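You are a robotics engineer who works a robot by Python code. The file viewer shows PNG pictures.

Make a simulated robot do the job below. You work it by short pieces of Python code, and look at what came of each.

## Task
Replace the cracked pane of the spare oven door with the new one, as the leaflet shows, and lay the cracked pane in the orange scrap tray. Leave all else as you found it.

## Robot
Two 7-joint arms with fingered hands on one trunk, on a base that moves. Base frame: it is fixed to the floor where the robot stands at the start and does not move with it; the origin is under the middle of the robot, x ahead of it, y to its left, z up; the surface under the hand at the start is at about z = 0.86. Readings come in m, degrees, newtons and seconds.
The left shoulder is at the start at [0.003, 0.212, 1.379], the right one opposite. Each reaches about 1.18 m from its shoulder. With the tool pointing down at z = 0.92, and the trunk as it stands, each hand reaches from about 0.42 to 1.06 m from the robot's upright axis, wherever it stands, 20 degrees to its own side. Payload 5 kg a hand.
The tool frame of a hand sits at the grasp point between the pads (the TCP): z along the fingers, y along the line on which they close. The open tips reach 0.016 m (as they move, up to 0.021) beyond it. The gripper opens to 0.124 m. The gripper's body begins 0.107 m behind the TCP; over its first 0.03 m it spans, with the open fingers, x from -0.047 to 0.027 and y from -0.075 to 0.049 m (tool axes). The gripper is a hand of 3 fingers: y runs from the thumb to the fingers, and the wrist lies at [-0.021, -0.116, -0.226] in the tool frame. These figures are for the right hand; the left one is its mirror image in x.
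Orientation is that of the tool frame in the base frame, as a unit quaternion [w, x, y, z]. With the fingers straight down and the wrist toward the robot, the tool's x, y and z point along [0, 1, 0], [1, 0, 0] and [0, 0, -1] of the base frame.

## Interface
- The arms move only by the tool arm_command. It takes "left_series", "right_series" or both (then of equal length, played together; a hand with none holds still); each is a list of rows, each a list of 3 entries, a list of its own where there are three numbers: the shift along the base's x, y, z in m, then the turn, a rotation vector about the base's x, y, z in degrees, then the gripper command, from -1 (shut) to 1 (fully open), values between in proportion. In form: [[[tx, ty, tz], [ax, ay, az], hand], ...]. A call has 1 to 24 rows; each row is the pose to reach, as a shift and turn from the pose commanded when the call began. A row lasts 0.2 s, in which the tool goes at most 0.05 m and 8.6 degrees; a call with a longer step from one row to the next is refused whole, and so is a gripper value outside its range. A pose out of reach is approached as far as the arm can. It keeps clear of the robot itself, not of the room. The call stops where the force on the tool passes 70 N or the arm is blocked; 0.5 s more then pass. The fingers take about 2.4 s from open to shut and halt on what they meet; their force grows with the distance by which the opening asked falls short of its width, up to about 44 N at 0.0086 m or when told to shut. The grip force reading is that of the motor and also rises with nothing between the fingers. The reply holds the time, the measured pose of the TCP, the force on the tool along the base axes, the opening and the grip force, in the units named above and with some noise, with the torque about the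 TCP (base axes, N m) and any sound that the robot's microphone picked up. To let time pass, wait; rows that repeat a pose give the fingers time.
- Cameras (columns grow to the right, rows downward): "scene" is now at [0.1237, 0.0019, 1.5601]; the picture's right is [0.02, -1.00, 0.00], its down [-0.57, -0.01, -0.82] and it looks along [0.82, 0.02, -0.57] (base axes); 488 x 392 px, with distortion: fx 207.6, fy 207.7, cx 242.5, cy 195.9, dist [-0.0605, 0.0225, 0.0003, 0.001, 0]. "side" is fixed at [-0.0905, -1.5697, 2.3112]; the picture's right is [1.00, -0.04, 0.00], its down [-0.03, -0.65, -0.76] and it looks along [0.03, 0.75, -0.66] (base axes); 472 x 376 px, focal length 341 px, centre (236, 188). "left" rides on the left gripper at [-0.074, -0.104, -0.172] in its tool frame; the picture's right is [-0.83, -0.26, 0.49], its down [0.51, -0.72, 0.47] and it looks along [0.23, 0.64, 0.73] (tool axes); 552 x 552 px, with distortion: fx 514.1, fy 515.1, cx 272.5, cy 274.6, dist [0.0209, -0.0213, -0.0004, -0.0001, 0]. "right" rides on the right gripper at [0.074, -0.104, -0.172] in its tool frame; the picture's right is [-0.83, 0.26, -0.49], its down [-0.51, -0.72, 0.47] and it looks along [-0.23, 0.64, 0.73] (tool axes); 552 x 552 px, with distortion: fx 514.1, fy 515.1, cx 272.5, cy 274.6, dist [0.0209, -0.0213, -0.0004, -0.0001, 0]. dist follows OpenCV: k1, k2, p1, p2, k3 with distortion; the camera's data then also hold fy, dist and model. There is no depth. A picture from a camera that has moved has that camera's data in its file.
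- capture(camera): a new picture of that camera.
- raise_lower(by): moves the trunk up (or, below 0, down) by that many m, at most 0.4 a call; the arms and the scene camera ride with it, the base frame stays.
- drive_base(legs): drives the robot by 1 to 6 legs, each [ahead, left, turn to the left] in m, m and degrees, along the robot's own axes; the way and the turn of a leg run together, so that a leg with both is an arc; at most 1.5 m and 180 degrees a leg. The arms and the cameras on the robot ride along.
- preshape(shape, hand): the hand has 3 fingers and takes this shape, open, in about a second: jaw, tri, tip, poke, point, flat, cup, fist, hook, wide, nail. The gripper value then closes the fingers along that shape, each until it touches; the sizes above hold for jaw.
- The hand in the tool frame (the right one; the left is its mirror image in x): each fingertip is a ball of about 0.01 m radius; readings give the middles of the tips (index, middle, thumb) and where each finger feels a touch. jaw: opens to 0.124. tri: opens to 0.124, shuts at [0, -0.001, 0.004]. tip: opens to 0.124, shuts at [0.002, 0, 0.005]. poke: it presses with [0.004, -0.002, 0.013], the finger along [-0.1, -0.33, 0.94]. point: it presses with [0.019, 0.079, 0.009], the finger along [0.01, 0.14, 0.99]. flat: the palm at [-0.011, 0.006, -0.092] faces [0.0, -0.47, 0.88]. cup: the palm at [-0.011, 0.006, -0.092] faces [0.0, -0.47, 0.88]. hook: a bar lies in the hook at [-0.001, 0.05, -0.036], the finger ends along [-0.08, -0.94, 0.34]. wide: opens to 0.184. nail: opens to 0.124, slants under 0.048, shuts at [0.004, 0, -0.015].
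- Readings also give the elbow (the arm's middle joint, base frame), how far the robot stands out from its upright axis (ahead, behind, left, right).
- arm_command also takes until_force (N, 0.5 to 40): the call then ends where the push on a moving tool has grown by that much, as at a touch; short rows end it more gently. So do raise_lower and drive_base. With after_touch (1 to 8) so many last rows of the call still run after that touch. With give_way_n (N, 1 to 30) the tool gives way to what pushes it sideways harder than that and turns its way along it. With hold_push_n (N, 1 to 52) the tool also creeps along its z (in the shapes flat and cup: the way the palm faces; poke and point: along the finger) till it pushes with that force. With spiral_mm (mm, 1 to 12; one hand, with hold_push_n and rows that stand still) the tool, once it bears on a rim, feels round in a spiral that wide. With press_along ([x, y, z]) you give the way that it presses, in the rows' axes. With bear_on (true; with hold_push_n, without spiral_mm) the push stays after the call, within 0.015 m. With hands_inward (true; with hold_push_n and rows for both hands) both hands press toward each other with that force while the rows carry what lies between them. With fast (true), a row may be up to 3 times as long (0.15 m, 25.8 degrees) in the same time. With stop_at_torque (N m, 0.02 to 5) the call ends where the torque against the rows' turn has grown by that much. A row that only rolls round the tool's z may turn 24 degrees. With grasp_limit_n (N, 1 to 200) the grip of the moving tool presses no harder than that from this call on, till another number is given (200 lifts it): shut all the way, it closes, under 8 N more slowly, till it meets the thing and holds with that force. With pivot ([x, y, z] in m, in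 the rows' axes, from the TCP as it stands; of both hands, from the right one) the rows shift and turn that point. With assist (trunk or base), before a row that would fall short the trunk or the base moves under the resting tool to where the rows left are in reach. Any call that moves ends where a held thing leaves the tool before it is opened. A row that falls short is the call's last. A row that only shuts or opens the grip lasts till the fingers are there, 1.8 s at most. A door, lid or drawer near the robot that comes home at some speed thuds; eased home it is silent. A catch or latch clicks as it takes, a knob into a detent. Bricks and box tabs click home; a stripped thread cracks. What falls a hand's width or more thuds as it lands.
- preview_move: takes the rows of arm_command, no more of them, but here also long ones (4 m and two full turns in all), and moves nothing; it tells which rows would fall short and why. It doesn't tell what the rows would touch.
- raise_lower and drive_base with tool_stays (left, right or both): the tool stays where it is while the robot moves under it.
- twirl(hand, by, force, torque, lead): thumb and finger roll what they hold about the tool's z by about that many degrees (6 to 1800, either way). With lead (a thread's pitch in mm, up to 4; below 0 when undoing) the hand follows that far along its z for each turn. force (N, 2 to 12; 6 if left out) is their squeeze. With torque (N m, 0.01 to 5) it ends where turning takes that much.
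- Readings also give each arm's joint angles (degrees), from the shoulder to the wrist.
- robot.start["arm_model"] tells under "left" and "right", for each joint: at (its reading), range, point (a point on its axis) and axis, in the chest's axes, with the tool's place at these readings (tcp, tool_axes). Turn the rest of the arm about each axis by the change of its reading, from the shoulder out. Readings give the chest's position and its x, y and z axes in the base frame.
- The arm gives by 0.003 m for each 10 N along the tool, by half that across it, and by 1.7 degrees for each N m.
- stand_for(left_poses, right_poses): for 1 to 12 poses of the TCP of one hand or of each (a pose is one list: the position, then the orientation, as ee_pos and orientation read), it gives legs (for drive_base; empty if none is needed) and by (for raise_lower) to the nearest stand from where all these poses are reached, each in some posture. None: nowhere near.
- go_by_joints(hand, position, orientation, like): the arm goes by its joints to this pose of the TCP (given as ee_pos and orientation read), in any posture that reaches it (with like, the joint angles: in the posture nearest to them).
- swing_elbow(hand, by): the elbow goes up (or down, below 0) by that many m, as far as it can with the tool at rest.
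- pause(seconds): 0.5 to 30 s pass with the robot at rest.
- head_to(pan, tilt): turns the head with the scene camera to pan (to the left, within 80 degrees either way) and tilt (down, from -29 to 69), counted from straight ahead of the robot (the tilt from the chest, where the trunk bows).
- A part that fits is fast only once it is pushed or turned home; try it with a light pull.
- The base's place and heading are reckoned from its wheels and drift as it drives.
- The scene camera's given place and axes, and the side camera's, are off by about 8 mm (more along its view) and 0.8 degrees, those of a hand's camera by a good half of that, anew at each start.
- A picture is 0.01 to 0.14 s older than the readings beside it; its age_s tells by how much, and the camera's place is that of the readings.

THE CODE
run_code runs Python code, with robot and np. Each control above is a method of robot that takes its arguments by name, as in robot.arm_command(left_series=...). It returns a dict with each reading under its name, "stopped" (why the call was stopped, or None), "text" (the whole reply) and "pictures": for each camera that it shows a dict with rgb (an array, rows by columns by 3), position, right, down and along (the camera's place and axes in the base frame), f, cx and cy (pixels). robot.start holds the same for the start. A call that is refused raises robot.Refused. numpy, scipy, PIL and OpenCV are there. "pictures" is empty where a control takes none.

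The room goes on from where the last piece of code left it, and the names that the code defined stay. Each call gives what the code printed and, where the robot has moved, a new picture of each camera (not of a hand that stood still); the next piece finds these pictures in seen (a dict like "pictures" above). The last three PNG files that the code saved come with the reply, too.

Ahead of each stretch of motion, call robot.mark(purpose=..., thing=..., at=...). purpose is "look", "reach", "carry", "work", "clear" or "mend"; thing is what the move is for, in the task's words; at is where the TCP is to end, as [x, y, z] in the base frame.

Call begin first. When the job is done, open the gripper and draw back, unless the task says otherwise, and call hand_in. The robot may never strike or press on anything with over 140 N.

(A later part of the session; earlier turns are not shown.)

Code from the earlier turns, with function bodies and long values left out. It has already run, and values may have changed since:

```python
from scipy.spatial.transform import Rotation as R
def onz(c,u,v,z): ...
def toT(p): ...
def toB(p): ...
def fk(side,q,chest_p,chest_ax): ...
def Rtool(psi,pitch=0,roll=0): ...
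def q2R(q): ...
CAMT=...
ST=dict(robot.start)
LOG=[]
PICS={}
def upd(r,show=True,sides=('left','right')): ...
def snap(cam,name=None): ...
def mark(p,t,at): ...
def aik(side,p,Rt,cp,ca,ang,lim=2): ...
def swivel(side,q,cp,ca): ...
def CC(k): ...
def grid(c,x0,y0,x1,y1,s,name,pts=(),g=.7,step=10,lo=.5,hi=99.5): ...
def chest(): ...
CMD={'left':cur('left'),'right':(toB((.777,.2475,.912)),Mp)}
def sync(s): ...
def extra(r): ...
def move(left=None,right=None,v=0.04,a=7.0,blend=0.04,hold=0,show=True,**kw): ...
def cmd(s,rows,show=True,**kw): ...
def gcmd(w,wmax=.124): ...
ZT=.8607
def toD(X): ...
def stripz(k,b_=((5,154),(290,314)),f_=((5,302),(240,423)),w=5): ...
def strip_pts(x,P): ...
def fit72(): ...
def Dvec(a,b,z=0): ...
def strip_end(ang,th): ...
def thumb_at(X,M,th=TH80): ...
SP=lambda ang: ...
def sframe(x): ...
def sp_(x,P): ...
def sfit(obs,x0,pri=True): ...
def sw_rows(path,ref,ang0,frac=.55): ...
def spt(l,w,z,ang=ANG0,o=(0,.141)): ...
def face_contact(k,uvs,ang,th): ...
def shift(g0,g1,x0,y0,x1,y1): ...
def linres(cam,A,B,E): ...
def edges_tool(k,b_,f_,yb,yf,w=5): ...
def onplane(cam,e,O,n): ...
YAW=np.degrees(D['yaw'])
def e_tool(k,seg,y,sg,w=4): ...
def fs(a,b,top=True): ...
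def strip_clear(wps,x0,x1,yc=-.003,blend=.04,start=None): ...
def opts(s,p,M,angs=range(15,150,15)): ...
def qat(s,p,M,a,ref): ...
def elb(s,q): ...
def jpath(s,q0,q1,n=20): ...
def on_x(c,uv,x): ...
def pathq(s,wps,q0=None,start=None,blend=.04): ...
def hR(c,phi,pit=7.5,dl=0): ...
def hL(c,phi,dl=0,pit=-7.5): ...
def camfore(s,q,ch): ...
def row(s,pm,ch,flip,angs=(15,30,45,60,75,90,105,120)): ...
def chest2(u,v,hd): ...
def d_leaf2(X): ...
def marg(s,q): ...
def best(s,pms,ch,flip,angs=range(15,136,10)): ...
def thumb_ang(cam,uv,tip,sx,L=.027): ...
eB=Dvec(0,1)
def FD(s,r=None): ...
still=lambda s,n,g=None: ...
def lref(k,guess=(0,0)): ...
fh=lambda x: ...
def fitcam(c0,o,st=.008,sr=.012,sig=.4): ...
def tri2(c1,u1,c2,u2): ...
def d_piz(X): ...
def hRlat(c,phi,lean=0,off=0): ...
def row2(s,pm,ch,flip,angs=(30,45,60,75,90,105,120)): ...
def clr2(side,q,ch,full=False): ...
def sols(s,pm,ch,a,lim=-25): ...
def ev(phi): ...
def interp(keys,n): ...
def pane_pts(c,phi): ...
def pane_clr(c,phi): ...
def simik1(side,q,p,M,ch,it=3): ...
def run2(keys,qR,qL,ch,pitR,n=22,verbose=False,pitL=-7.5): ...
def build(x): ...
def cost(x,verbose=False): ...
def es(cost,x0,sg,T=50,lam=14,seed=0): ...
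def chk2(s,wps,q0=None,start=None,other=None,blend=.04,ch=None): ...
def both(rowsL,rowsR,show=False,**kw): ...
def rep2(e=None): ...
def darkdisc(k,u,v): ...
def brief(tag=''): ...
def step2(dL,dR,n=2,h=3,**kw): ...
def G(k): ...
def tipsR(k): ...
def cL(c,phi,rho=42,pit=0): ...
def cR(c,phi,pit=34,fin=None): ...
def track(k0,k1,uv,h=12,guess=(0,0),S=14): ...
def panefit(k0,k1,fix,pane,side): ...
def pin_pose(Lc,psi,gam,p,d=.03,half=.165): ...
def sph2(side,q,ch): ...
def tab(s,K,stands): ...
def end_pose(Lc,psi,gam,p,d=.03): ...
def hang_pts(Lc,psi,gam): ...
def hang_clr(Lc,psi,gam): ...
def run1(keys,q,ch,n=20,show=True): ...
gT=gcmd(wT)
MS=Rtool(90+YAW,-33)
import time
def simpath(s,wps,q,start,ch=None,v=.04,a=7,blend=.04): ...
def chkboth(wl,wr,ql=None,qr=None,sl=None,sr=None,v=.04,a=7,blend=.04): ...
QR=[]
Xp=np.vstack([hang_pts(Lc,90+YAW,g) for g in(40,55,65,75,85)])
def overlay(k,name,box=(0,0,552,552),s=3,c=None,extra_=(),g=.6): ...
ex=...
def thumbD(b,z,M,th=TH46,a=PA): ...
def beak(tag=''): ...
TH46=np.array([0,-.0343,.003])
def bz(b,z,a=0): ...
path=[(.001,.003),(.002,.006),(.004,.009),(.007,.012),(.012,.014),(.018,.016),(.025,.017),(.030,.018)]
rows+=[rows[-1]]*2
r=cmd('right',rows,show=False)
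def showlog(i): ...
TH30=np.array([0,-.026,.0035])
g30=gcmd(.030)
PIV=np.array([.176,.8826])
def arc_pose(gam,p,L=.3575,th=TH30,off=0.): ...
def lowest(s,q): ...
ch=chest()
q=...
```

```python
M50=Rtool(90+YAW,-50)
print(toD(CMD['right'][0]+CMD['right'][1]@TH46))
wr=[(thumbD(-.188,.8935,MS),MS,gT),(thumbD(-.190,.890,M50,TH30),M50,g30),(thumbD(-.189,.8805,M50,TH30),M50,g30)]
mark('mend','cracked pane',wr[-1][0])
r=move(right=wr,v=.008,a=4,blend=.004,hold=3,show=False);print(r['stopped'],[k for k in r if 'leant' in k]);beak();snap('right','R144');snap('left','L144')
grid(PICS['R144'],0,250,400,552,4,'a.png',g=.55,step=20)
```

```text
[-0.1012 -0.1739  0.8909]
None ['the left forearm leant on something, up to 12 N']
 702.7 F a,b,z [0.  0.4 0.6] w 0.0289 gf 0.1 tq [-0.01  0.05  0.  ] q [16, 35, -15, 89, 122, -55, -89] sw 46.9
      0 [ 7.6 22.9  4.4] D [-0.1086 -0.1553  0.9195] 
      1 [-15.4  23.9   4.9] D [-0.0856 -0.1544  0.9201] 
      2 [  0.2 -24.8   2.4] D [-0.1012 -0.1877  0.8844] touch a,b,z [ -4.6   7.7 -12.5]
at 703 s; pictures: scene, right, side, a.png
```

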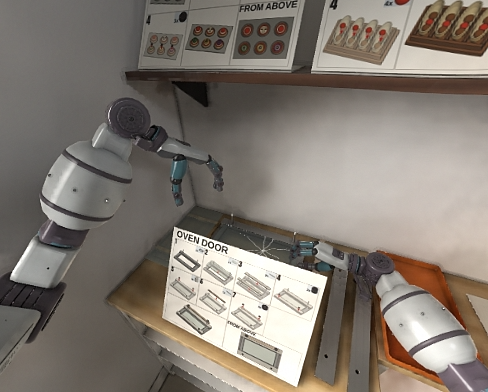

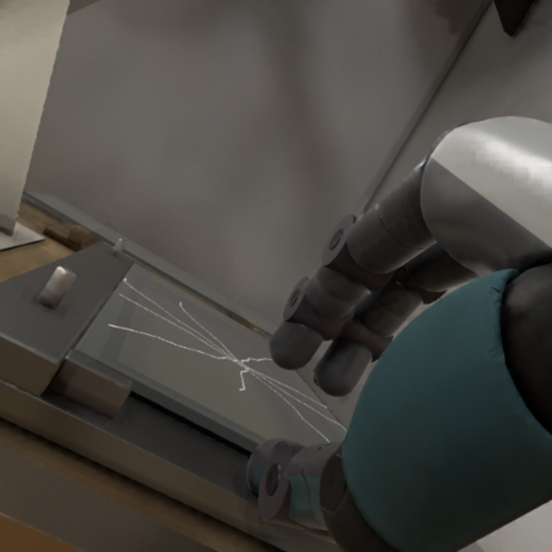

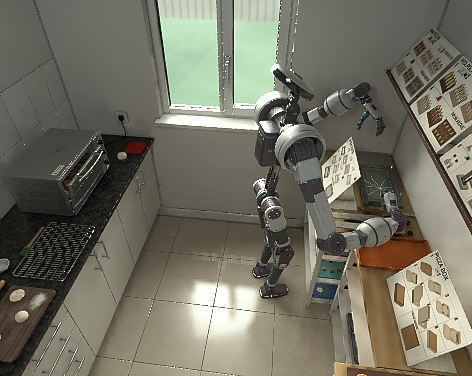

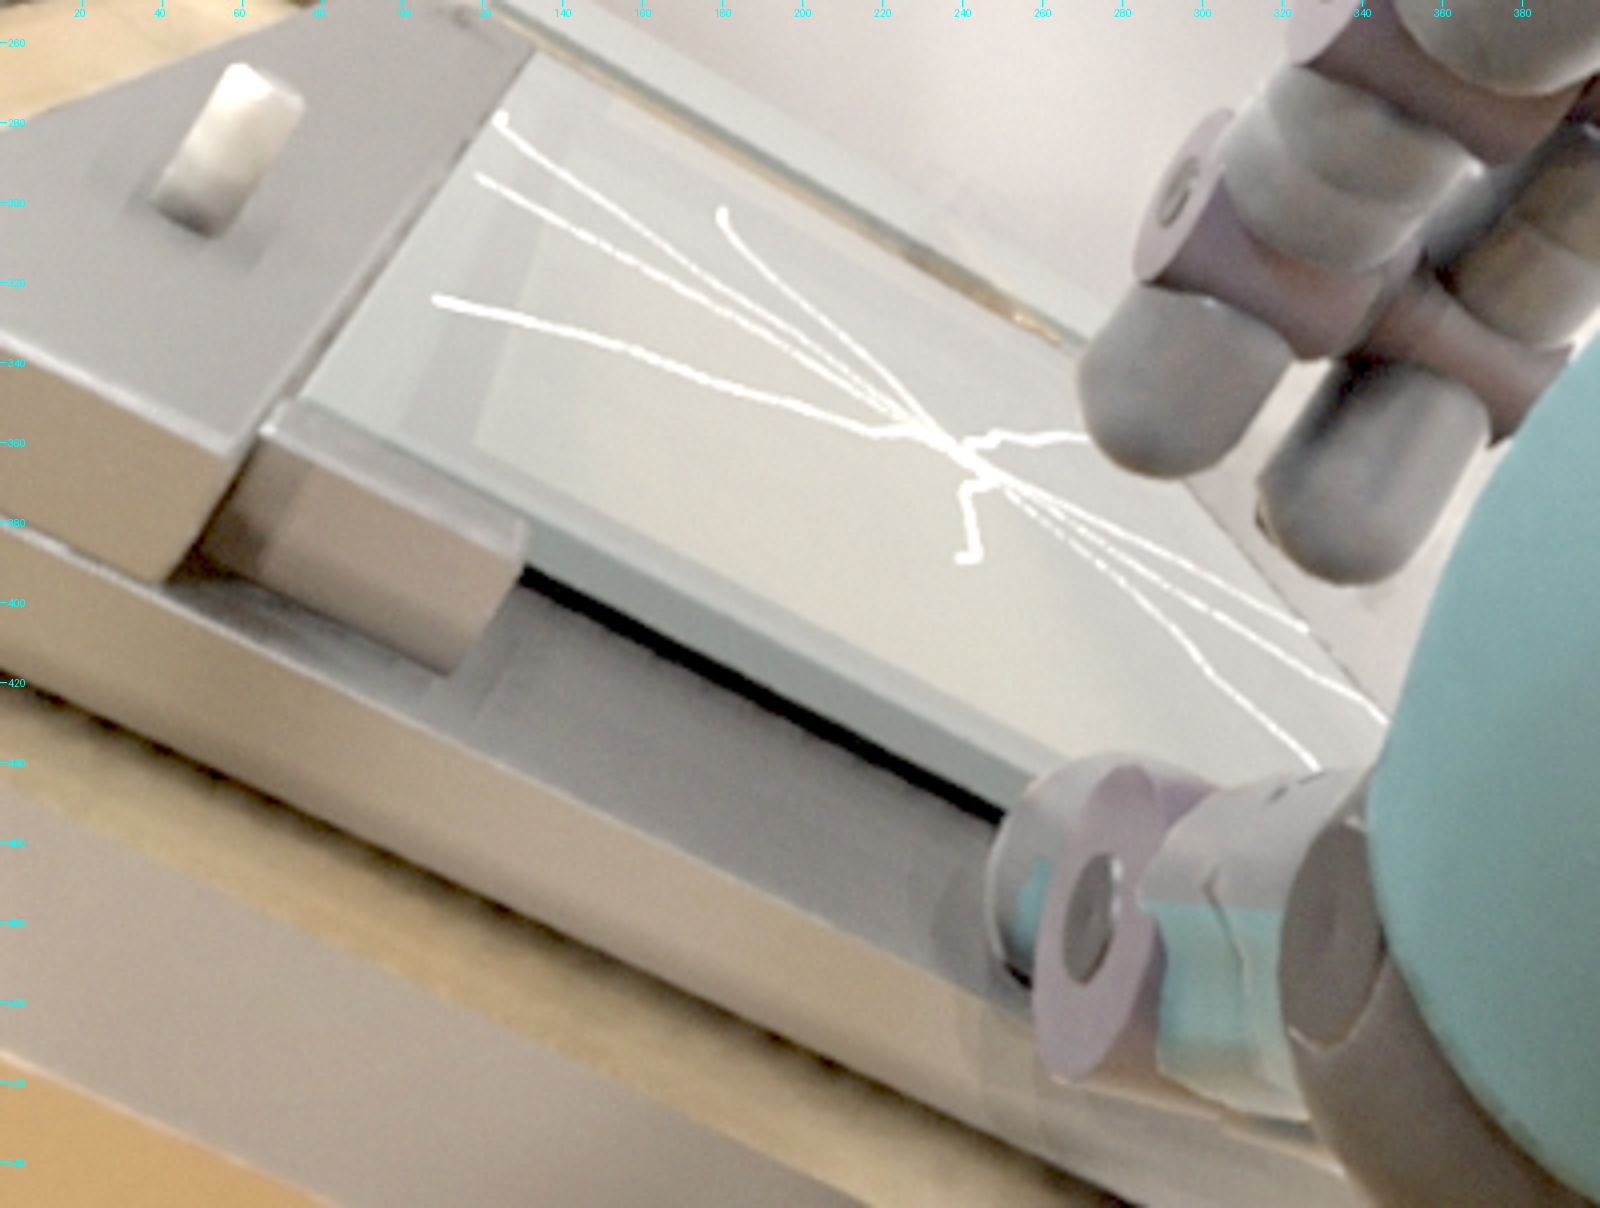

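```python
for i,L in enumerate(LOG):
    if any('leant' in k for k in L): print(i,L['clock'],[k for k in L if 'leant' in k])
for j in(2,0):
  print('tip',j)
  for i,L in enumerate(LOG):
    for s in('left','right'):
        to=L.get(s+'_touch')
        if not to or to[j] is None: continue
        t=np.array(L[s+'_fingertips'][j]);d=(np.array(to[j])-t)*1000
        if np.hypot(d[1],d[2])>10.3:
            M=q2R(L[s+'_orientation']);f=M.T@np.array(L.get(s+'_mean force',L[s+'_force']))
            print(i,s[0],'w',L[s+'_grip_width'],'tip',(t*1000).round(1),'d',d.round(1),'r',round(np.hypot(d[1],d[2]),1),'ang',round(np.degrees(np.arctan2(d[1],d[2]))),'F',f.round(1),'pitch',round(np.degrees(np.arcsin(-M[2,1]))))
```

```text
16 74.4 ['the right wrist leant on something, up to 24 N']
17 76.1 ['the right wrist leant on something, up to 7 N']
220 617.5 ['the left forearm leant on something, up to 39 N']
258 693.2 ['the left forearm leant on something, up to 44 N']
259 695.7 ['the left forearm leant on something, up to 11 N']
260 697.3 ['the left forearm leant on something, up to 8 N']
261 699.8 ['the left forearm leant on something, up to 10 N']
262 702.7 ['the left forearm leant on something, up to 12 N']
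tip 2
95 r w 0.0065 tip [  2.2 -17.8 -16.2] d [ 2.1  7.5 10. ] r 12.5 ang 37 F [-0.   1.9  5.7] pitch -4
106 r w 0.0277 tip [  3.  -23.  -16.8] d [-0.3 -1.4 10.8] r 10.9 ang -7 F [ 0.1  0.2 -0.7] pitch -2
107 r w 0.0275 tip [  3.1 -24.8 -17.8] d [ 0.  -0.2 11.6] r 11.6 ang -1 F [-0.   0.2 -0.3] pitch -2
117 r w 0.0636 tip [ -0.3 -43.2   4. ] d [ 4.9 -4.9 12.4] r 13.3 ang -22 F [-0.2  0.1 -1. ] pitch 0
118 r w 0.0344 tip [  0.1 -23.1   1.8] d [-2.1  1.1 10.9] r 11.0 ang 6 F [-0.2 -0.2 -3. ] pitch 0
123 r w 0.0491 tip [  4.  -35.  -16.5] d [-6.   8.3 10.9] r 13.7 ang 37 F [0.4 0.4 0.1] pitch 1
125 r w 0.0382 tip [  3.5 -30.3 -16.2] d [-5.3  9.   9.8] r 13.3 ang 43 F [0.8 3.2 1.7] pitch 1
126 r w 0.0378 tip [  3.5 -30.3 -16.2] d [-5.7  7.4 11. ] r 13.3 ang 34 F [ 1.  -2.8  2.3] pitch 1
127 r w 0.0378 tip [  3.5 -30.3 -16.2] d [-4.9  8.5  9.2] r 12.5 ang 43 F [-0.9  1.2 -0.5] pitch 1
129 r w 0.0483 tip [  2.5 -34.3 -17.5] d [-5.3  7.8 11.4] r 13.8 ang 34 F [ 0.3 -0.3 -2. ] pitch 1
132 r w 0.0371 tip [  2.6 -29.9 -15.4] d [-3.8  7.5 10.2] r 12.7 ang 36 F [-0.5  3.8  2.1] pitch 1
133 r w 0.0371 tip [  2.6 -29.9 -15.4] d [-4.8  7.2  9.6] r 12.0 ang 37 F [0.8 0.5 1.5] pitch 1
151 r w 0.0475 tip [  0.  -35.1   3.9] d [ 5.2 -5.  11.2] r 12.3 ang -24 F [-0.2  0.  -0.1] pitch 0
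172 r w 0.0792 tip [ -0.1 -51.2   2.5] d [ 4.3 -5.5 12.3] r 13.5 ang -24 F [-0.5 -3.  -0.4] pitch -14
179 r w 0.0272 tip [  0.4 -25.    2.5] d [-7.5 -3.2 10.9] r 11.4 ang -16 F [-0.6  0.5  3.4] pitch -1
180 r w 0.027 tip [ -0.8 -25.2   2.6] d [-7.3 -2.6 11.5] r 11.8 ang -13 F [-0.6  0.5  0.9] pitch -1
183 r w 0.0543 tip [  0.3 -38.4   3.7] d [ 4.4 -4.1 12.3] r 13.0 ang -18 F [ 0.1 -0.1 -1.8] pitch -2
200 r w 0.0499 tip [  1.5 -34.6 -14.9] d [-4.4  6.3 11. ] r 12.7 ang 30 F [-0.1 -0.6 -1.4] pitch 6
202 r w 0.0342 tip [  2.5 -30.4 -15.5] d [-4.6  6.3 12.2] r 13.7 ang 27 F [-1.   0.9  0.9] pitch 5
203 r w 0.0343 tip [  2.5 -30.4 -15.5] d [-4.1  6.2 10.8] r 12.5 ang 30 F [-1.2 -0.4 -3.5] pitch 6
208 r w 0.0645 tip [ -0.6 -43.2   3.9] d [ 5.9 -6.2 11.8] r 13.3 ang -28 F [ 0.1  0.1 -2.3] pitch -2
235 l w 0.1015 tip [  2.  -60.5   4.1] d [-3.8 -7.1  9.1] r 11.5 ang -38 F [  3.6 -15.2  -7.2] pitch -6
238 l w 0.0994 tip [  0.1 -62.2   3.5] d [-1.5 10.2  2.2] r 10.4 ang 78 F [ 0.3 -0.6 -0.4] pitch -8
240 l w 0.0985 tip [ -0.4 -62.2   3.2] d [-4.2 -7.6 11. ] r 13.4 ang -35 F [ 0.5 -1.8 -0.3] pitch -8
241 l w 0.099 tip [ -0.4 -62.2   3.2] d [-3.2 -6.   8.9] r 10.7 ang -34 F [-0.3 -0.8 -4.6] pitch -7
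254 l w 0.1003 tip [  0.6 -61.2   3.2] d [ -4.6 -10.3  10.1] r 14.4 ang -46 F [-0.4  2.6 -5. ] pitch -7
261 r w 0.0472 tip [ -1.6 -36.2   2.9] d [-1.8 -1.9 11.6] r 11.8 ang -9 F [ 0.2 -2.3 -9.7] pitch -32
262 r w 0.0289 tip [  0.2 -24.8   2.4] d [ 4.7 -4.5 13.9] r 14.6 ang -18 F [-0.   0.7 -0.1] pitch -50
tip 0
8 r w 0.0409 tip [ 8.2 29.5  5. ] d [ 4.8  1.4 11.7] r 11.8 ang 7 F [ 0.3 -0.8  0.5] pitch 28
13 r w 0.0361 tip [ 1.4 28.8  5.1] d [ 3.1  3.2 12. ] r 12.4 ang 15 F [-0.1  0.6 -0.1] pitch -1
48 r w 0.0388 tip [ 8.2 30.3  5. ] d [ 4.7  1.4 11.3] r 11.4 ang 7 F [-0.  -0.1 -1. ] pitch 0
66 r w 0.0295 tip [ 2.3 23.9  5.3] d [ 3.   1.8 12.2] r 12.3 ang 8 F [-0.4  1.3 -0.3] pitch 0
74 r w 0.0256 tip [ 2.6 22.   4.2] d [ 1.8  3.1 12.7] r 13.1 ang 14 F [ 0.7 -0.6 -0.2] pitch 0
85 r w 0.0292 tip [  3.8  23.9 -15.2] d [ 5.  -4.7 10.1] r 11.1 ang -25 F [-1.  -0.4 -0.5] pitch 0
193 r w 0.0416 tip [  2.9  31.1 -13.9] d [ 4.7 -4.8 10.6] r 11.6 ang -24 F [-0.8 -0.6 -2. ] pitch 0
233 r w 0.1079 tip [ 8.3 63.6  4.4] d [6.2 8.4 9.2] r 12.5 ang 42 F [ 0.2 -0.6 -1.1] pitch 33
241 r w 0.1087 tip [ 8.  64.2  4.7] d [6.3 6.8 9.1] r 11.4 ang 37 F [ 0.4 -1.  -1.4] pitch 34
251 r w 0.1101 tip [ 7.4 60.4  6.2] d [3.8 6.6 8. ] r 10.4 ang 40 F [ -0.1  12.3 -16.9] pitch 31
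at 703 s; pictures: none, as the robot has not moved
```

```python
ch=chest();ql=np.array(ST['left_joint angles'],float);print(ql,toT(ST['left_elbow']),toT(ST['chest position']))
def clr3(s,q,ch):
    X,r_,nm=sph2(s,q,ch);o=clr2(s,q,ch,True)
    d=np.hypot(np.maximum(0,.508-X[:,0]),np.maximum(0,X[:,2]-.875))-r_;o['table']=(round(float(d.min()),3),nm[int(d.argmin())])
    d=np.sqrt(np.maximum(0,X[:,0]-.30)**2+np.maximum(0,.59-X[:,1])**2+np.maximum(0,np.abs(X[:,2]-1.01)-.03)**2)-r_;o['sill']=(round(float(d.min()),3),nm[int(d.argmin())])
    c=toT(ch[0]);d=(np.hypot(X[:,0]-c[0],X[:,1]-c[1])-.15-r_+np.maximum(0,X[:,2]-1.7))[4:];o['body']=(round(float(d.min()),3),nm[4+int(d.argmin())])
    return o
def jpath(s,qa,qb,n=25,ch=None,skip=0,verbose=False):
    ch=ch or chest();mn={};P=[]
    for i,f in enumerate(np.linspace(0,1,n)):
        q=qa+(qb-qa)*f;t=fk(s,q,*ch)[0];P.append(t);o=clr3(s,q,ch)
        if verbose: print(round(f,2),toT(t).round(2),'elb',toT(elb(s,q)).round(2),{k:v for k,v in o.items() if v[0]<.08})
        if i<skip: o.pop('left');o.pop('self')
        for k,v in o.items(): mn[k]=min(mn.get(k,(9,)),v)
    P=np.array(P);e=P[-1]-P[0];e/=np.linalg.norm(e);dv=np.linalg.norm((P-P[0])-np.outer((P-P[0])@e,e),axis=1).max()
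    return mn,dv,min(P[0,2],P[-1,2])-P[:,2].min()
# right arm's later postures at the new pane
Ln=toB([1.024,.545,.885]);QN=[]
for gam,p in((0,25),(0,45),(30,55),(55,40),(75,30)):
    pm=end_pose(Ln,0,gam,p);qs=[x for a in(30,45,60) for x in aik('right',*pm,*ch,a)]
    QN+=qs;print(gam,p,len(qs),[toT(elb('right',x)).round(2).tolist() for x in qs[:3]])
BN=[sph2('right',x,ch) for x in QN];BX=np.vstack([b[0] for b in BN]);BR=np.concatenate([b[1] for b in BN])
def far_from_right(q):
    A,ra,_=sph2('left',q,ch);return float((np.linalg.norm(A[:,None]-BX[None],axis=2)-ra[:,None]-BR[None]).min())
def cost(qb):
    mn,dv,sk=jpath('left',ql,qb,14,ch,skip=2);v=np.array([x[0] for x in mn.values()])
    return -min(v.min(),.05)-min(far_from_right(qb),.07)+max(0,dv-.17)+max(0,sk-.03)+.001*max(0,10-marg('left',qb))+2e-5*np.abs(qb-ql).sum()
rng=np.random.default_rng(0);best=None;t0=time.time()
for i in range(150):
    qb=np.array([rng.uniform(-55,0),rng.uniform(5,35),rng.uniform(-40,30),rng.uniform(70,134),rng.uniform(0,90),rng.uniform(-90,0),rng.uniform(-30,30)]);c_=cost(qb)
    if best is None or c_<best[0]: best=(c_,qb)
for i in range(500):
    qb=best[1]+rng.normal(0,1,7)*rng.choice([2,6,12]);c_=cost(qb)
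    if c_<best[0]: best=(c_,qb)
print(time.time()-t0,best,far_from_right(best[1]));print(jpath('left',ql,best[1],13,verbose=True))
```

```text
[ 53.7  33.2 -22.5 110.1  72.9 -97.7  -3.8] [0.3626 0.5675 1.1272] [0.2196 0.0092 1.3814]
0 25 5 [[0.5, 0.08, 1.02], [0.5, 0.08, 1.02], [0.55, 0.09, 1.06]]
0 45 6 [[0.47, 0.09, 1.01], [0.47, 0.09, 1.01], [0.52, 0.09, 1.04]]
30 55 6 [[0.51, 0.09, 1.03], [0.51, 0.09, 1.03], [0.56, 0.09, 1.06]]
55 40 6 [[0.57, 0.11, 1.1], [0.57, 0.11, 1.1], [0.62, 0.1, 1.13]]
75 30 4 [[0.62, 0.13, 1.17], [0.62, 0.13, 1.17], [0.66, 0.11, 1.2]]
18.437618494033813 (np.float64(-0.05327152954684162), array([-38.2515,  20.3543,  29.0843, 123.0457,  48.819 , -71.2919,  12.8072])) 0.12305256684136393
0.0 [0.76 0.37 1.2 ] elb [0.36 0.57 1.13] {'leaf': (0.068, 'thumb'), 'left': (0.013, 'upper'), 'self': (0.071, 'cam'), 'sill': (0.045, 'upper')}
0.08 [0.75 0.37 1.16] elb [0.34 0.55 1.09] {'leaf': (0.031, 'thumb'), 'left': (0.03, 'upper'), 'self': (0.075, 'cam'), 'sill': (0.005, 'upper')}
0.17 [0.73 0.38 1.11] elb [0.3  0.53 1.05] {'leaf': (0.004, 'thumb'), 'left': (0.05, 'upper'), 'self': (0.079, 'cam'), 'sill': (-0.004, 'upper')}
0.25 [0.71 0.38 1.07] elb [0.26 0.51 1.01] {'leaf': (-0.009, 'thumb'), 'left': (0.064, 'fore'), 'sill': (0.017, 'upper')}
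0.33 [0.69 0.39 1.02] elb [0.22 0.48 0.99] {'leaf': (-0.011, 'thumb'), 'left': (0.063, 'fore'), 'sill': (0.041, 'upper')}
0.42 [0.66 0.39 0.98] elb [0.17 0.46 0.97] {'leaf': (-0.021, 'palm'), 'left': (0.06, 'wrist'), 'table': (0.077, 'finger'), 'sill': (0.038, 'fore')}
0.5 [0.62 0.4  0.93] elb [0.12 0.43 0.95] {'leaf': (-0.011, 'thumb'), 'left': (0.054, 'wrist'), 'table': (0.031, 'finger'), 'sill': (0.038, 'fore')}
0.58 [0.58 0.41 0.89] elb [0.07 0.41 0.95] {'leaf': (-0.012, 'thumb'), 'left': (0.05, 'wrist'), 'table': (-0.012, 'finger'), 'sill': (0.033, 'fore')}
0.67 [0.53 0.42 0.85] elb [0.02 0.38 0.95] {'leaf': (0.014, 'finger'), 'left': (0.047, 'wrist'), 'table': (-0.012, 'finger'), 'sill': (0.022, 'fore')}
0.75 [0.47 0.44 0.82] elb [-0.03  0.35  0.96] {'leaf': (0.033, 'finger'), 'left': (0.046, 'wrist'), 'table': (-0.014, 'palm'), 'sill': (0.019, 'wrist')}
0.83 [0.4  0.45 0.79] elb [-0.08  0.32  0.98] {'left': (0.048, 'wrist'), 'table': (0.042, 'finger'), 'sill': (-0.004, 'wrist')}
0.92 [0.33 0.46 0.77] elb [-0.13  0.3   1.01] {'left': (0.051, 'wrist'), 'sill': (-0.004, 'wrist')}
1.0 [0.26 0.47 0.76] elb [-0.18  0.27  1.04] {'left': (0.055, 'wrist'), 'sill': (0.0, 'wrist')}
({'leaf': (-0.021, 'palm'), 'piz': (0.829, 'finger'), 'rear': (0.241, 'finger'), 'left': (0.013, 'upper'), 'shelf': (0.098, 'wrist'), 'self': (0.071, 'cam'), 'table': (-0.014, 'palm'), 'sill': (-0.004, 'upper'), 'body': (0.114, 'upper')}, np.float64(0.11438882048998181), np.float64(0.0))
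at 703 s; pictures: none, as the robot has not moved
```

```python
best=None;t0=time.time()
for i in range(250):
    qb=np.array([rng.uniform(-15,40),rng.uniform(-5,35),rng.uniform(-50,40),rng.uniform(115,134),rng.uniform(0,120),rng.uniform(-70,40),rng.uniform(-30,30)]);c_=cost(qb)
    if best is None or c_<best[0]: best=(c_,qb)
for i in range(700):
    qb=best[1]+rng.normal(0,1,7)*rng.choice([1,3,8]);c_=cost(qb)
    if c_<best[0]: best=(c_,qb)
print(time.time()-t0,best,far_from_right(best[1]));print(jpath('left',ql,best[1],13,verbose=True))
t,T,P_,A_=fk('left',best[1],*ch);print(toT(P_).round(2),toT(T.T).round(2))
```

```text
27.070518970489502 (np.float64(-0.07842936696392082), array([ 12.3072,   2.3065,  33.6722, 145.74  ,  13.7401,  -4.5934,  21.366 ])) 0.070628826825134
0.0 [0.76 0.37 1.2 ] elb [0.36 0.57 1.13] {'leaf': (0.068, 'thumb'), 'left': (0.013, 'upper'), 'self': (0.071, 'cam'), 'sill': (0.045, 'upper')}
0.08 [0.78 0.36 1.23] elb [0.36 0.55 1.1 ] {'left': (0.031, 'upper'), 'sill': (0.032, 'upper')}
0.17 [0.81 0.36 1.26] elb [0.36 0.53 1.08] {'left': (0.05, 'upper'), 'sill': (0.027, 'upper')}
0.25 [0.82 0.36 1.29] elb [0.35 0.51 1.05] {'left': (0.071, 'upper'), 'shelf': (0.069, 'palm'), 'sill': (0.032, 'upper')}
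0.33 [0.82 0.38 1.33] elb [0.34 0.49 1.03] {'shelf': (0.049, 'palm'), 'sill': (0.047, 'upper')}
0.42 [0.81 0.41 1.36] elb [0.33 0.46 1.01] {'shelf': (0.035, 'finger'), 'sill': (0.065, 'upper')}
0.5 [0.79 0.44 1.39] elb [0.32 0.44 0.99] {'shelf': (0.033, 'finger')}
0.58 [0.76 0.48 1.42] elb [0.31 0.42 0.97] {'shelf': (0.051, 'finger')}
0.67 [0.71 0.51 1.44] elb [0.29 0.39 0.95] {}
0.75 [0.66 0.55 1.46] elb [0.28 0.36 0.94] {'left': (0.061, 'finger'), 'body': (0.074, 'upper')}
0.83 [0.6  0.57 1.47] elb [0.26 0.34 0.93] {'left': (0.038, 'finger'), 'body': (0.058, 'upper')}
0.92 [0.53 0.58 1.48] elb [0.24 0.31 0.92] {'left': (0.027, 'finger'), 'body': (0.043, 'upper')}
1.0 [0.47 0.58 1.48] elb [0.22 0.28 0.91] {'left': (0.03, 'finger'), 'body': (0.027, 'upper')}
({'leaf': (0.068, 'thumb'), 'piz': (0.82, 'finger'), 'rear': (0.201, 'finger'), 'left': (0.013, 'upper'), 'shelf': (0.033, 'finger'), 'self': (0.071, 'cam'), 'table': (0.152, 'upper'), 'sill': (0.027, 'upper'), 'body': (0.027, 'upper')}, np.float64(0.16074432809014544), np.float64(0.0))
[[0.19 0.14 1.38]
 [0.16 0.21 1.38]
 [0.17 0.22 1.24]
 [0.22 0.28 0.91]
 [0.27 0.36 1.02]
 [0.35 0.48 1.28]
 [0.36 0.51 1.33]] [[-0.39  0.86 -0.31]
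 [-0.51  0.08  0.85]
 [ 0.76  0.5   0.41]]
at 703 s; pictures: none, as the robot has not moved
```

```python
def clr3(s,q,ch):
    X,r_,nm=sph2(s,q,ch);c=toT(ch[0]);i=nm.index('cam');f=slice(8,19)
    Dd={'leaf':d_leaf2(X)-r_,'rear':1.062-X[:,0]-r_,'left':.635-X[:,1]-r_,'shelf':np.hypot(np.maximum(0,.83-X[:,0]),np.maximum(0,1.465-X[:,2]))-r_,
        'table':np.hypot(np.maximum(0,.508-X[:,0]),np.maximum(0,X[:,2]-.875))-r_,
        'sill':np.sqrt(np.maximum(0,X[:,0]-.34)**2+np.maximum(0,.588-X[:,1])**2+np.maximum(0,np.abs(X[:,2]-1.005)-.02)**2)-r_,
        'body':np.hypot(X[:,0]-c[0],X[:,1]-c[1])-.15-r_+np.maximum(0,X[:,2]-1.7)+(np.arange(len(X))<4)}
    o={k:(round(float(v.min()),3),nm[int(v.argmin())]) for k,v in Dd.items()};o['self']=(round(float((np.linalg.norm(X[f]-X[i],axis=1)-r_[f]-r_[i]).min())+.04,3),'cam')
    return o
def segcost(qa,qb,skip=0,n=11):
    mn,dv,sk=jpath('left',qa,qb,n,ch,skip=skip);v=np.array([x[0] for x in mn.values()])
    return np.maximum(0,.05-v).sum()+max(0,dv-.17)+max(0,sk-.03)+.003*max(0,10-marg('left',qb))+3e-5*np.abs(qb-qa).sum()
def cost2(x): return segcost(ql,x[:7],3)+segcost(x[:7],x[7:])+max(0,.08-far_from_right(x[7:]))
x=np.array([35,8,5,130,45,-50,5,-45,12,10,125,20,-30,10.]);cb=cost2(x);t0=time.time()
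while time.time()-t0<50:
    y=x+rng.normal(0,1,14)*rng.choice([1,3,8])*(rng.random(14)<.5);c_=cost2(y)
    if c_<cb: x,cb=y,c_
print(cb,x.round(),far_from_right(x[7:]),far_from_right(x[:7]));print(jpath('left',ql,x[:7],8,verbose=True)[1:]);print(jpath('left',x[:7],x[7:],9,verbose=True)[1:]);XP=x.copy()
```

```text
0.08376673448390366 [ 41.   4.  17. 123.  34. -86.  -8. -38.  16.  18. 126.  27. -45.  -8.] 0.09496955839199822 -0.08246066906397742
0.0 [0.76 0.37 1.2 ] elb [0.36 0.57 1.13] {'leaf': (0.068, 'thumb'), 'left': (0.003, 'upper'), 'sill': (0.042, 'upper'), 'self': (0.071, 'cam')}
0.14 [0.78 0.37 1.23] elb [0.38 0.54 1.11] {'left': (0.026, 'upper'), 'sill': (0.036, 'upper'), 'self': (0.072, 'cam')}
0.29 [0.79 0.38 1.26] elb [0.39 0.52 1.09] {'left': (0.052, 'upper'), 'sill': (0.041, 'upper'), 'self': (0.073, 'cam')}
0.43 [0.8  0.39 1.28] elb [0.4  0.49 1.07] {'left': (0.077, 'fore'), 'shelf': (0.071, 'palm'), 'sill': (0.057, 'upper'), 'self': (0.074, 'cam')}
0.57 [0.81 0.41 1.3 ] elb [0.41 0.46 1.05] {'shelf': (0.055, 'palm'), 'sill': (0.079, 'upper'), 'self': (0.075, 'cam')}
0.71 [0.81 0.44 1.32] elb [0.41 0.43 1.04] {'left': (0.079, 'fore'), 'shelf': (0.05, 'palm'), 'self': (0.076, 'cam')}
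0.86 [0.8  0.47 1.32] elb [0.42 0.4  1.02] {'left': (0.069, 'wrist'), 'shelf': (0.058, 'palm'), 'self': (0.077, 'cam')}
1.0 [0.79 0.51 1.32] elb [0.42 0.37 1.01] {'left': (0.055, 'wrist'), 'shelf': (0.078, 'palm'), 'self': (0.078, 'cam')}
(np.float64(0.0641990420485362), np.float64(0.0))
0.0 [0.79 0.51 1.32] elb [0.42 0.37 1.01] {'left': (0.055, 'wrist'), 'shelf': (0.078, 'palm'), 'self': (0.078, 'cam')}
0.12 [0.77 0.52 1.22] elb [0.35 0.35 0.96] {'left': (0.051, 'wrist'), 'body': (0.073, 'upper')}
0.25 [0.74 0.53 1.12] elb [0.28 0.34 0.93] {'leaf': (0.079, 'thumb'), 'left': (0.051, 'wrist'), 'body': (0.059, 'upper')}
0.38 [0.7  0.53 1.03] elb [0.2  0.32 0.91] {'leaf': (0.079, 'thumb'), 'left': (0.057, 'wrist'), 'body': (0.05, 'upper')}
0.5 [0.64 0.53 0.95] elb [0.12 0.3  0.91] {'leaf': (0.075, 'thumb'), 'left': (0.062, 'finger'), 'table': (0.049, 'thumb'), 'sill': (0.068, 'fore'), 'body': (0.05, 'upper')}
0.62 [0.58 0.52 0.88] elb [0.04 0.28 0.92] {'leaf': (0.066, 'thumb'), 'left': (0.069, 'finger'), 'table': (-0.013, 'thumb'), 'sill': (0.067, 'fore'), 'body': (0.058, 'upper')}
0.75 [0.5  0.51 0.82] elb [-0.04  0.26  0.94] {'leaf': (0.077, 'palm'), 'table': (-0.012, 'finger'), 'sill': (0.053, 'wrist'), 'body': (0.072, 'upper')}
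0.88 [0.42 0.49 0.77] elb [-0.11  0.24  0.98] {'table': (0.029, 'finger'), 'sill': (0.07, 'wrist')}
1.0 [0.34 0.47 0.73] elb [-0.17  0.23  1.03] {}
(np.float64(0.11583983897822978), np.float64(0.0))
at 703 s; pictures: none, as the robot has not moved
```

```python
def look_err(q,X=toB([.88,.18,.9])):
    t,T,_,_=fk('left',q,*ch);cp=t+T@CAMT['left'][0];d=X-cp;d/=np.linalg.norm(d);return np.degrees(np.arccos(d@(T@np.array([.23,.64,.73]))))
BC=[sph2('right',x,ch) for x in QR];CX=np.vstack([b[0] for b in BC]+[Xp]);CR=np.concatenate([b[1] for b in BC]+[np.zeros(len(Xp))])
def far_c(q):
    A,ra,_=sph2('left',q,ch);return float((np.linalg.norm(A[:,None]-CX[None],axis=2)-ra[:,None]-CR[None]).min())
def cost2(x): return 2*segcost(ql,x[:7],3)+segcost(x[:7],x[7:])+max(0,.07-far_from_right(x[7:]))+max(0,.07-far_c(x[:7]))+.0006*max(0,look_err(x[:7])-15)
x=np.array([41,4,15,124,38,-88,-8,-48,10,12,132,10,60,-8.]);cb=cost2(x);t0=time.time()
while time.time()-t0<55:
    y=x+rng.normal(0,1,14)*rng.choice([1,3,8])*(rng.random(14)<.4);c_=cost2(y)
    if c_<cb: x,cb=y,c_
print(cb,x.round(),far_from_right(x[7:]),far_c(x[:7]),look_err(x[:7]));print(jpath('left',ql,x[:7],8,verbose=True)[1:]);print(jpath('left',x[:7],x[7:],9,verbose=True)[1:]);XP=x.copy()
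```

```text
0.05698371955932737 [  46.    5.   10.  129.   36. -105.   -5.  -51.   16.   14.  131.   26.   65.   -1.] 0.07683593975885963 0.10255883644219727 48.464063797941336
0.0 [0.76 0.37 1.2 ] elb [0.36 0.57 1.13] {'leaf': (0.068, 'thumb'), 'left': (0.003, 'upper'), 'sill': (0.042, 'upper'), 'self': (0.071, 'cam')}
0.14 [0.77 0.37 1.23] elb [0.38 0.54 1.11] {'left': (0.025, 'upper'), 'sill': (0.04, 'upper'), 'self': (0.071, 'cam')}
0.29 [0.77 0.36 1.26] elb [0.4  0.52 1.1 ] {'left': (0.048, 'upper'), 'sill': (0.048, 'upper'), 'self': (0.07, 'cam')}
0.43 [0.78 0.37 1.28] elb [0.41 0.5  1.08] {'left': (0.073, 'upper'), 'sill': (0.063, 'upper'), 'self': (0.07, 'cam')}
0.57 [0.77 0.37 1.3 ] elb [0.42 0.47 1.07] {'shelf': (0.067, 'palm'), 'self': (0.069, 'cam')}
0.71 [0.77 0.39 1.32] elb [0.43 0.44 1.06] {'shelf': (0.063, 'palm'), 'self': (0.069, 'cam')}
0.86 [0.76 0.4  1.33] elb [0.44 0.41 1.05] {'shelf': (0.069, 'palm'), 'self': (0.069, 'cam')}
1.0 [0.75 0.42 1.34] elb [0.45 0.39 1.04] {'self': (0.068, 'cam')}
(np.float64(0.039807326304889194), np.float64(0.0))
0.0 [0.75 0.42 1.34] elb [0.45 0.39 1.04] {'self': (0.068, 'cam')}
0.12 [0.77 0.45 1.28] elb [0.37 0.37 0.98] {}
0.25 [0.77 0.48 1.23] elb [0.28 0.34 0.93] {'body': (0.062, 'upper')}
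0.38 [0.74 0.5  1.18] elb [0.19 0.32 0.91] {'leaf': (0.054, 'thumb'), 'body': (0.051, 'upper')}
0.5 [0.69 0.52 1.14] elb [0.09 0.29 0.91] {'leaf': (0.06, 'thumb'), 'body': (0.051, 'upper')}
0.62 [0.62 0.52 1.12] elb [-0.    0.26  0.93] {'leaf': (0.079, 'thumb'), 'body': (0.063, 'upper')}
0.75 [0.53 0.51 1.1 ] elb [-0.09  0.24  0.97] {}
0.88 [0.43 0.48 1.11] elb [-0.17  0.22  1.03] {}
1.0 [0.33 0.44 1.13] elb [-0.23  0.21  1.1 ] {}
(np.float64(0.16993704969230736), np.float64(0.020676096309517167))
at 703 s; pictures: none, as the robot has not moved
```

```python
grid(PICS['R140'],30,30,200,190,9,'a.png',g=.6);grid(PICS['R139'],190,0,330,100,10,'b.png',g=.6)
for k,P_ in(('R140',[(71,116),(95,129),(116,141)]),('R141',[(105,135.5),(125,147),(143,158.5)]),('R143',[(87,148),(110,162),(130,173)])):
    print(k,[toD(onz(CC(k),u,v,ZT)).round(4) for u,v in P_],[toT(onz(CC(k),u,v,ZT)).round(4) for u,v in P_])
```

```text
R140 [array([-0.2735,  0.2049,  0.8607]), array([-0.2482,  0.2068,  0.8607]), array([-0.2249,  0.2069,  0.8607])] [array([0.7086, 0.4616, 0.8607]), array([0.734 , 0.4629, 0.8607]), array([0.7573, 0.4626, 0.8607])]
R141 [array([-0.2727,  0.2017,  0.8607]), array([-0.2509,  0.206 ,  0.8607]), array([-0.2296,  0.2052,  0.8607])] [array([0.7093, 0.4584, 0.8607]), array([0.7313, 0.4622, 0.8607]), array([0.7526, 0.461 , 0.8607])]
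R143 [array([-0.2734,  0.1952,  0.8607]), array([-0.2494,  0.1959,  0.8607]), array([-0.2289,  0.2001,  0.8607])] [array([0.7085, 0.4519, 0.8607]), array([0.7325, 0.452 , 0.8607]), array([0.7531, 0.4559, 0.8607])]
at 703 s; pictures: a.png, b.png
```

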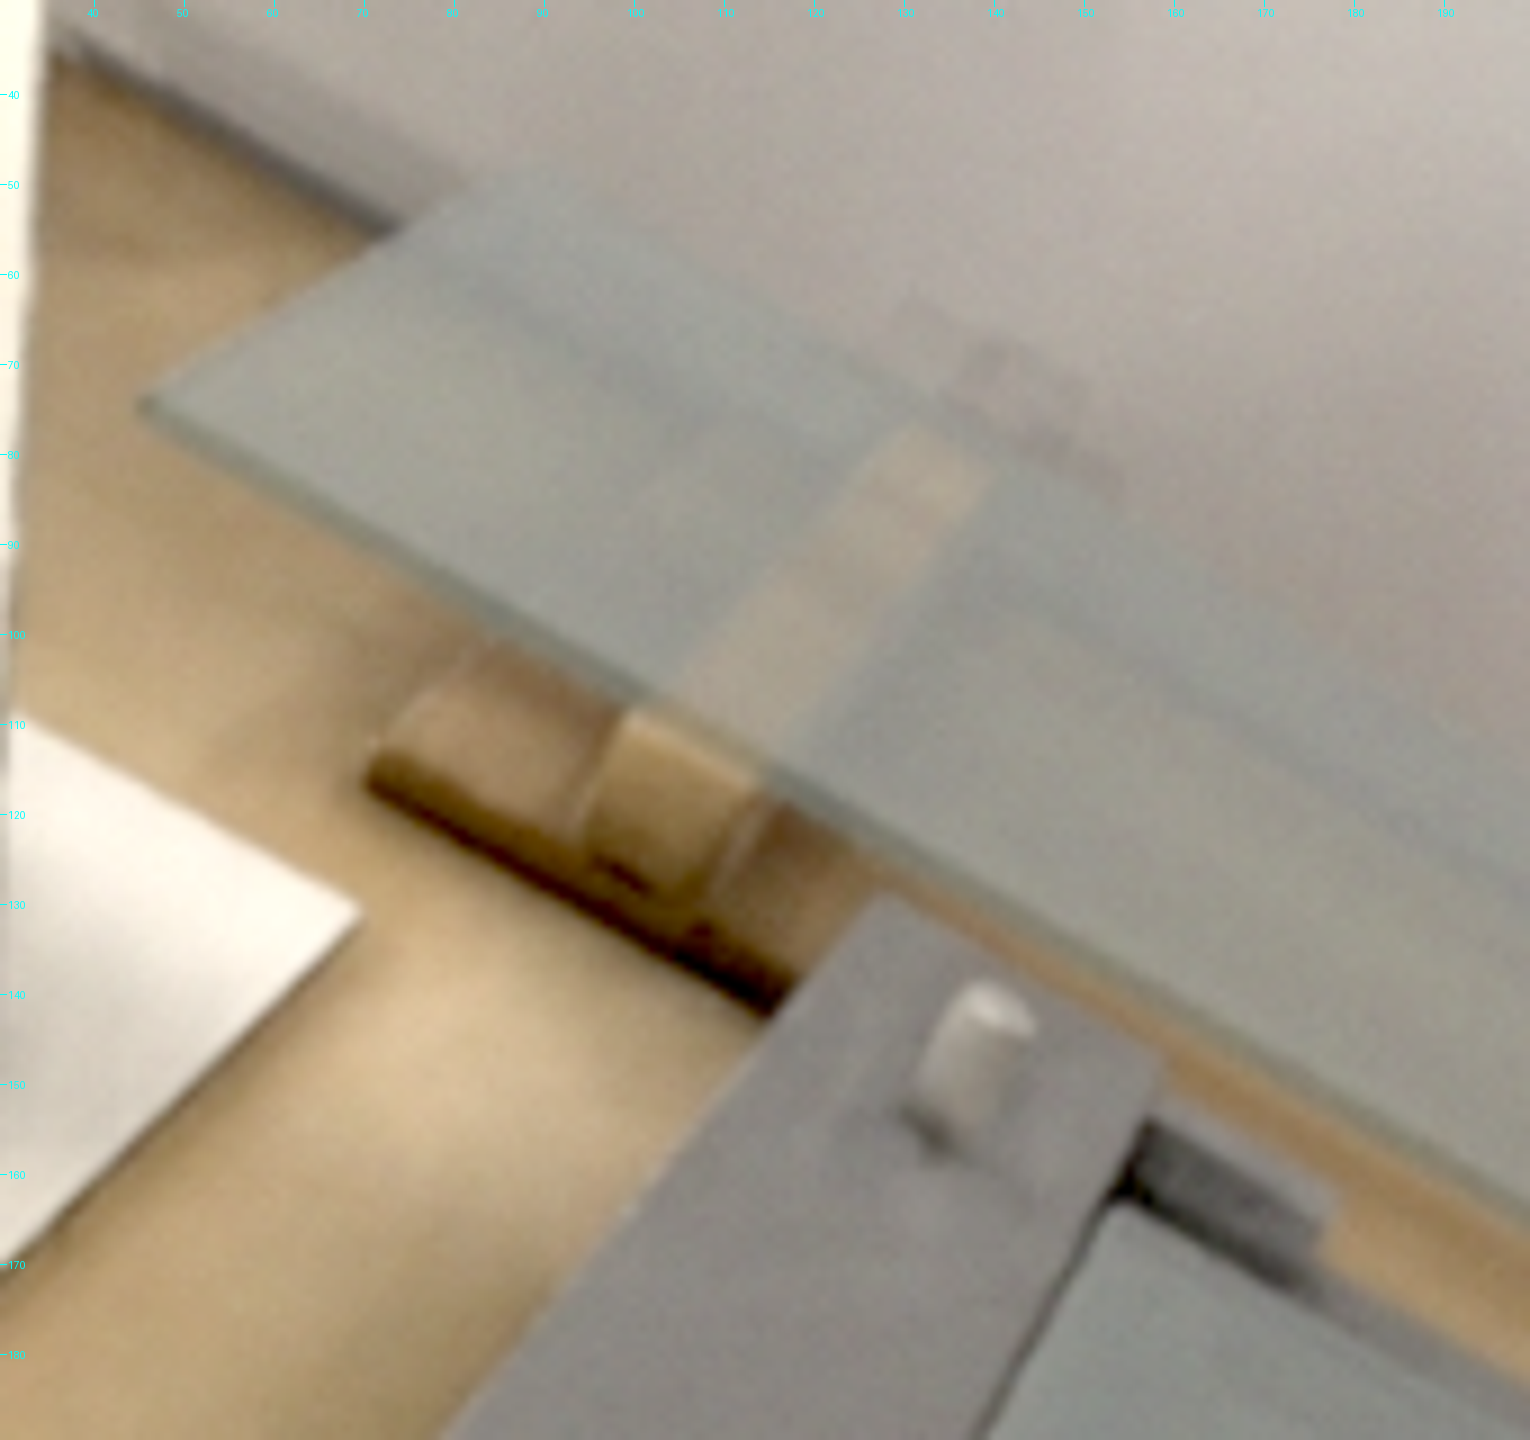

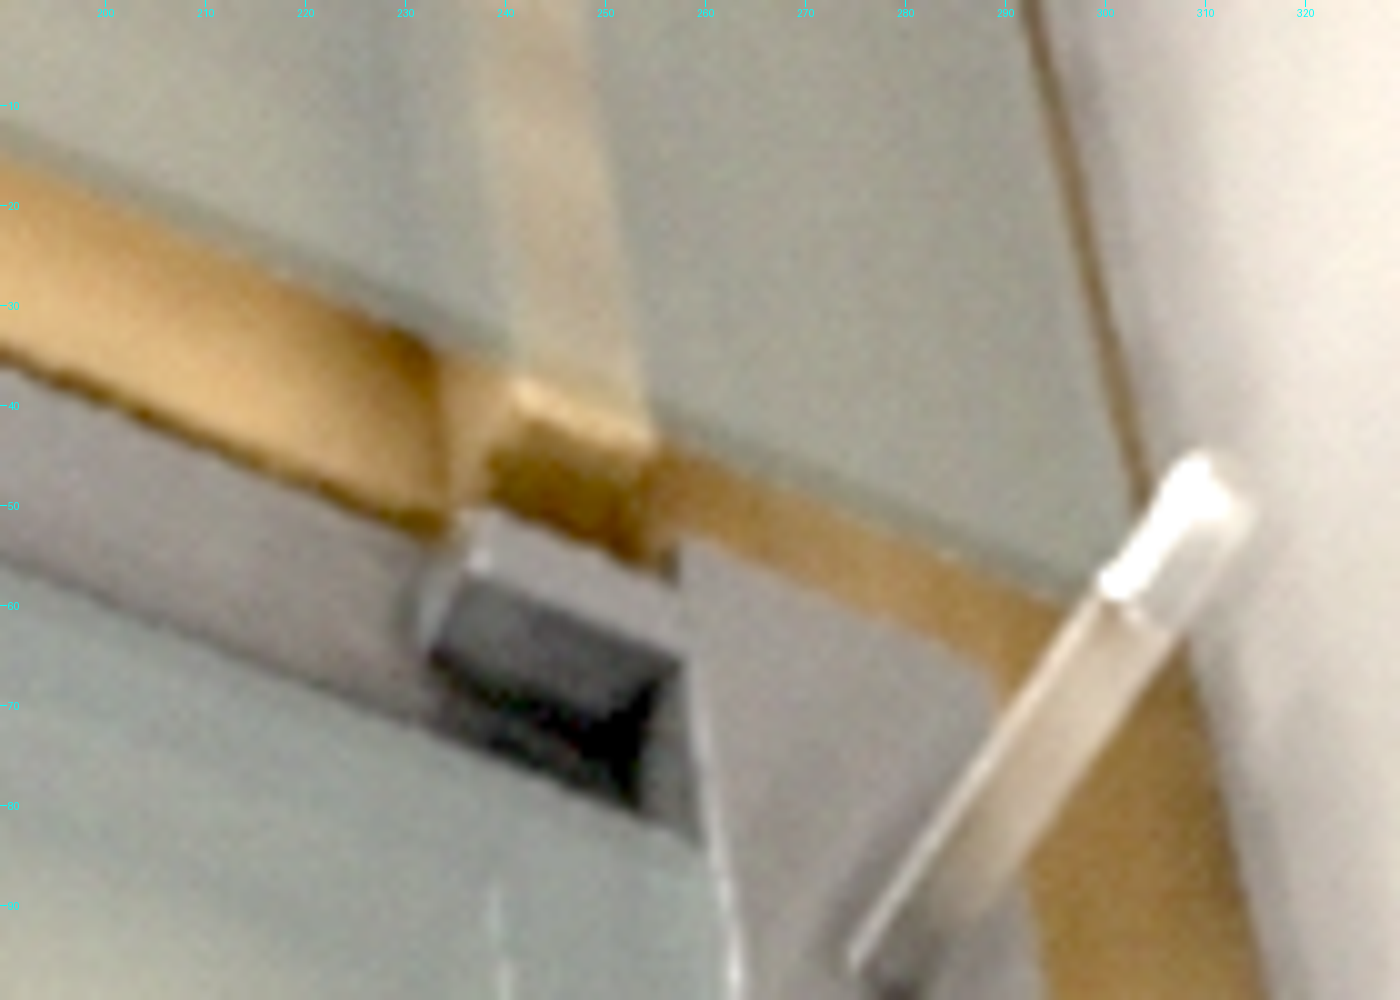

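```python
def R2q(M): x=R.from_matrix(M).as_quat();return [float(x[3]),float(x[0]),float(x[1]),float(x[2])]
def goq(s,qb,show=True):
    t,T,_,_=fk(s,np.array(qb,float),*chest());r=robot.go_by_joints(hand=s,position=[float(x) for x in t],orientation=R2q(T),like=[float(x) for x in qb]);upd(r,show,(s,));sync(s)
    if show: extra(r)
    return r
qW=np.array([43,5,13,125,36,-88,-6.]);print(jpath('left',ql,qW,8,verbose=True)[1:],far_c(qW))
mark('mend','left arm off the wall',fk('left',qW,*chest())[0])
r=goq('left',qW);beak()
```

```text
0.0 [0.76 0.37 1.2 ] elb [0.36 0.57 1.13] {'leaf': (0.068, 'thumb'), 'left': (0.003, 'upper'), 'sill': (0.042, 'upper'), 'self': (0.071, 'cam')}
0.14 [0.78 0.37 1.23] elb [0.38 0.54 1.11] {'left': (0.026, 'upper'), 'sill': (0.037, 'upper'), 'self': (0.072, 'cam')}
0.29 [0.79 0.37 1.26] elb [0.39 0.52 1.09] {'left': (0.05, 'upper'), 'sill': (0.043, 'upper'), 'self': (0.073, 'cam')}
0.43 [0.8  0.37 1.28] elb [0.4  0.49 1.08] {'left': (0.076, 'upper'), 'shelf': (0.07, 'palm'), 'sill': (0.058, 'upper'), 'self': (0.075, 'cam')}
0.57 [0.81 0.39 1.31] elb [0.41 0.47 1.06] {'shelf': (0.052, 'palm'), 'self': (0.076, 'cam')}
0.71 [0.81 0.41 1.33] elb [0.42 0.44 1.04] {'shelf': (0.043, 'palm'), 'self': (0.077, 'cam')}
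0.86 [0.8  0.43 1.34] elb [0.43 0.41 1.03] {'shelf': (0.046, 'palm'), 'self': (0.078, 'cam')}
1.0 [0.79 0.46 1.34] elb [0.43 0.38 1.02] {'shelf': (0.054, 'finger')}
(np.float64(0.05354470159836403), np.float64(0.0)) 0.09691074807307451
t 703.6 stopped: stopped (left hand): the arm was blocked (forearm on something outside); the commanded pose is now the measured one {}
  left T [0.7604 0.3709 1.2028] F [-0.5  0.2 -1.1] w 0.1005 gf 0.1 q [53.6, 33.5, -23.2, 110.0, 72.4, -96.5, -2.6] elb [0.365 0.569 1.129]
  extra {'right_touch': [None, None, [0.0035, -0.0283, 0.016]], 'the left forearm leant on something, up to 50 N': '', 'hardest press of base, trunk or arm so far': '33 N', 'stopped (left hand)': 'the arm was blocked (forearm on something outside); the commanded pose is now the measured one'}
 703.6 F a,b,z [ 0.7 -1.3  3.4] w 0.0285 gf 0.1 tq [-0.07  0.02  0.03] q [15, 35, -15, 89, 122, -55, -89] sw 46.8
      0 [ 7.6 22.9  4.4] D [-0.1082 -0.1567  0.917 ] 
      1 [-15.4  23.9   4.9] D [-0.0852 -0.1557  0.9175] 
      2 [ -1.  -24.6   3.5] D [-0.0995 -0.1881  0.8814] touch a,b,z [ -4.4   7.2 -10.9]
at 704 s; hardest press of base, trunk or arm so far: 33 N; pictures: scene, left, side
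```

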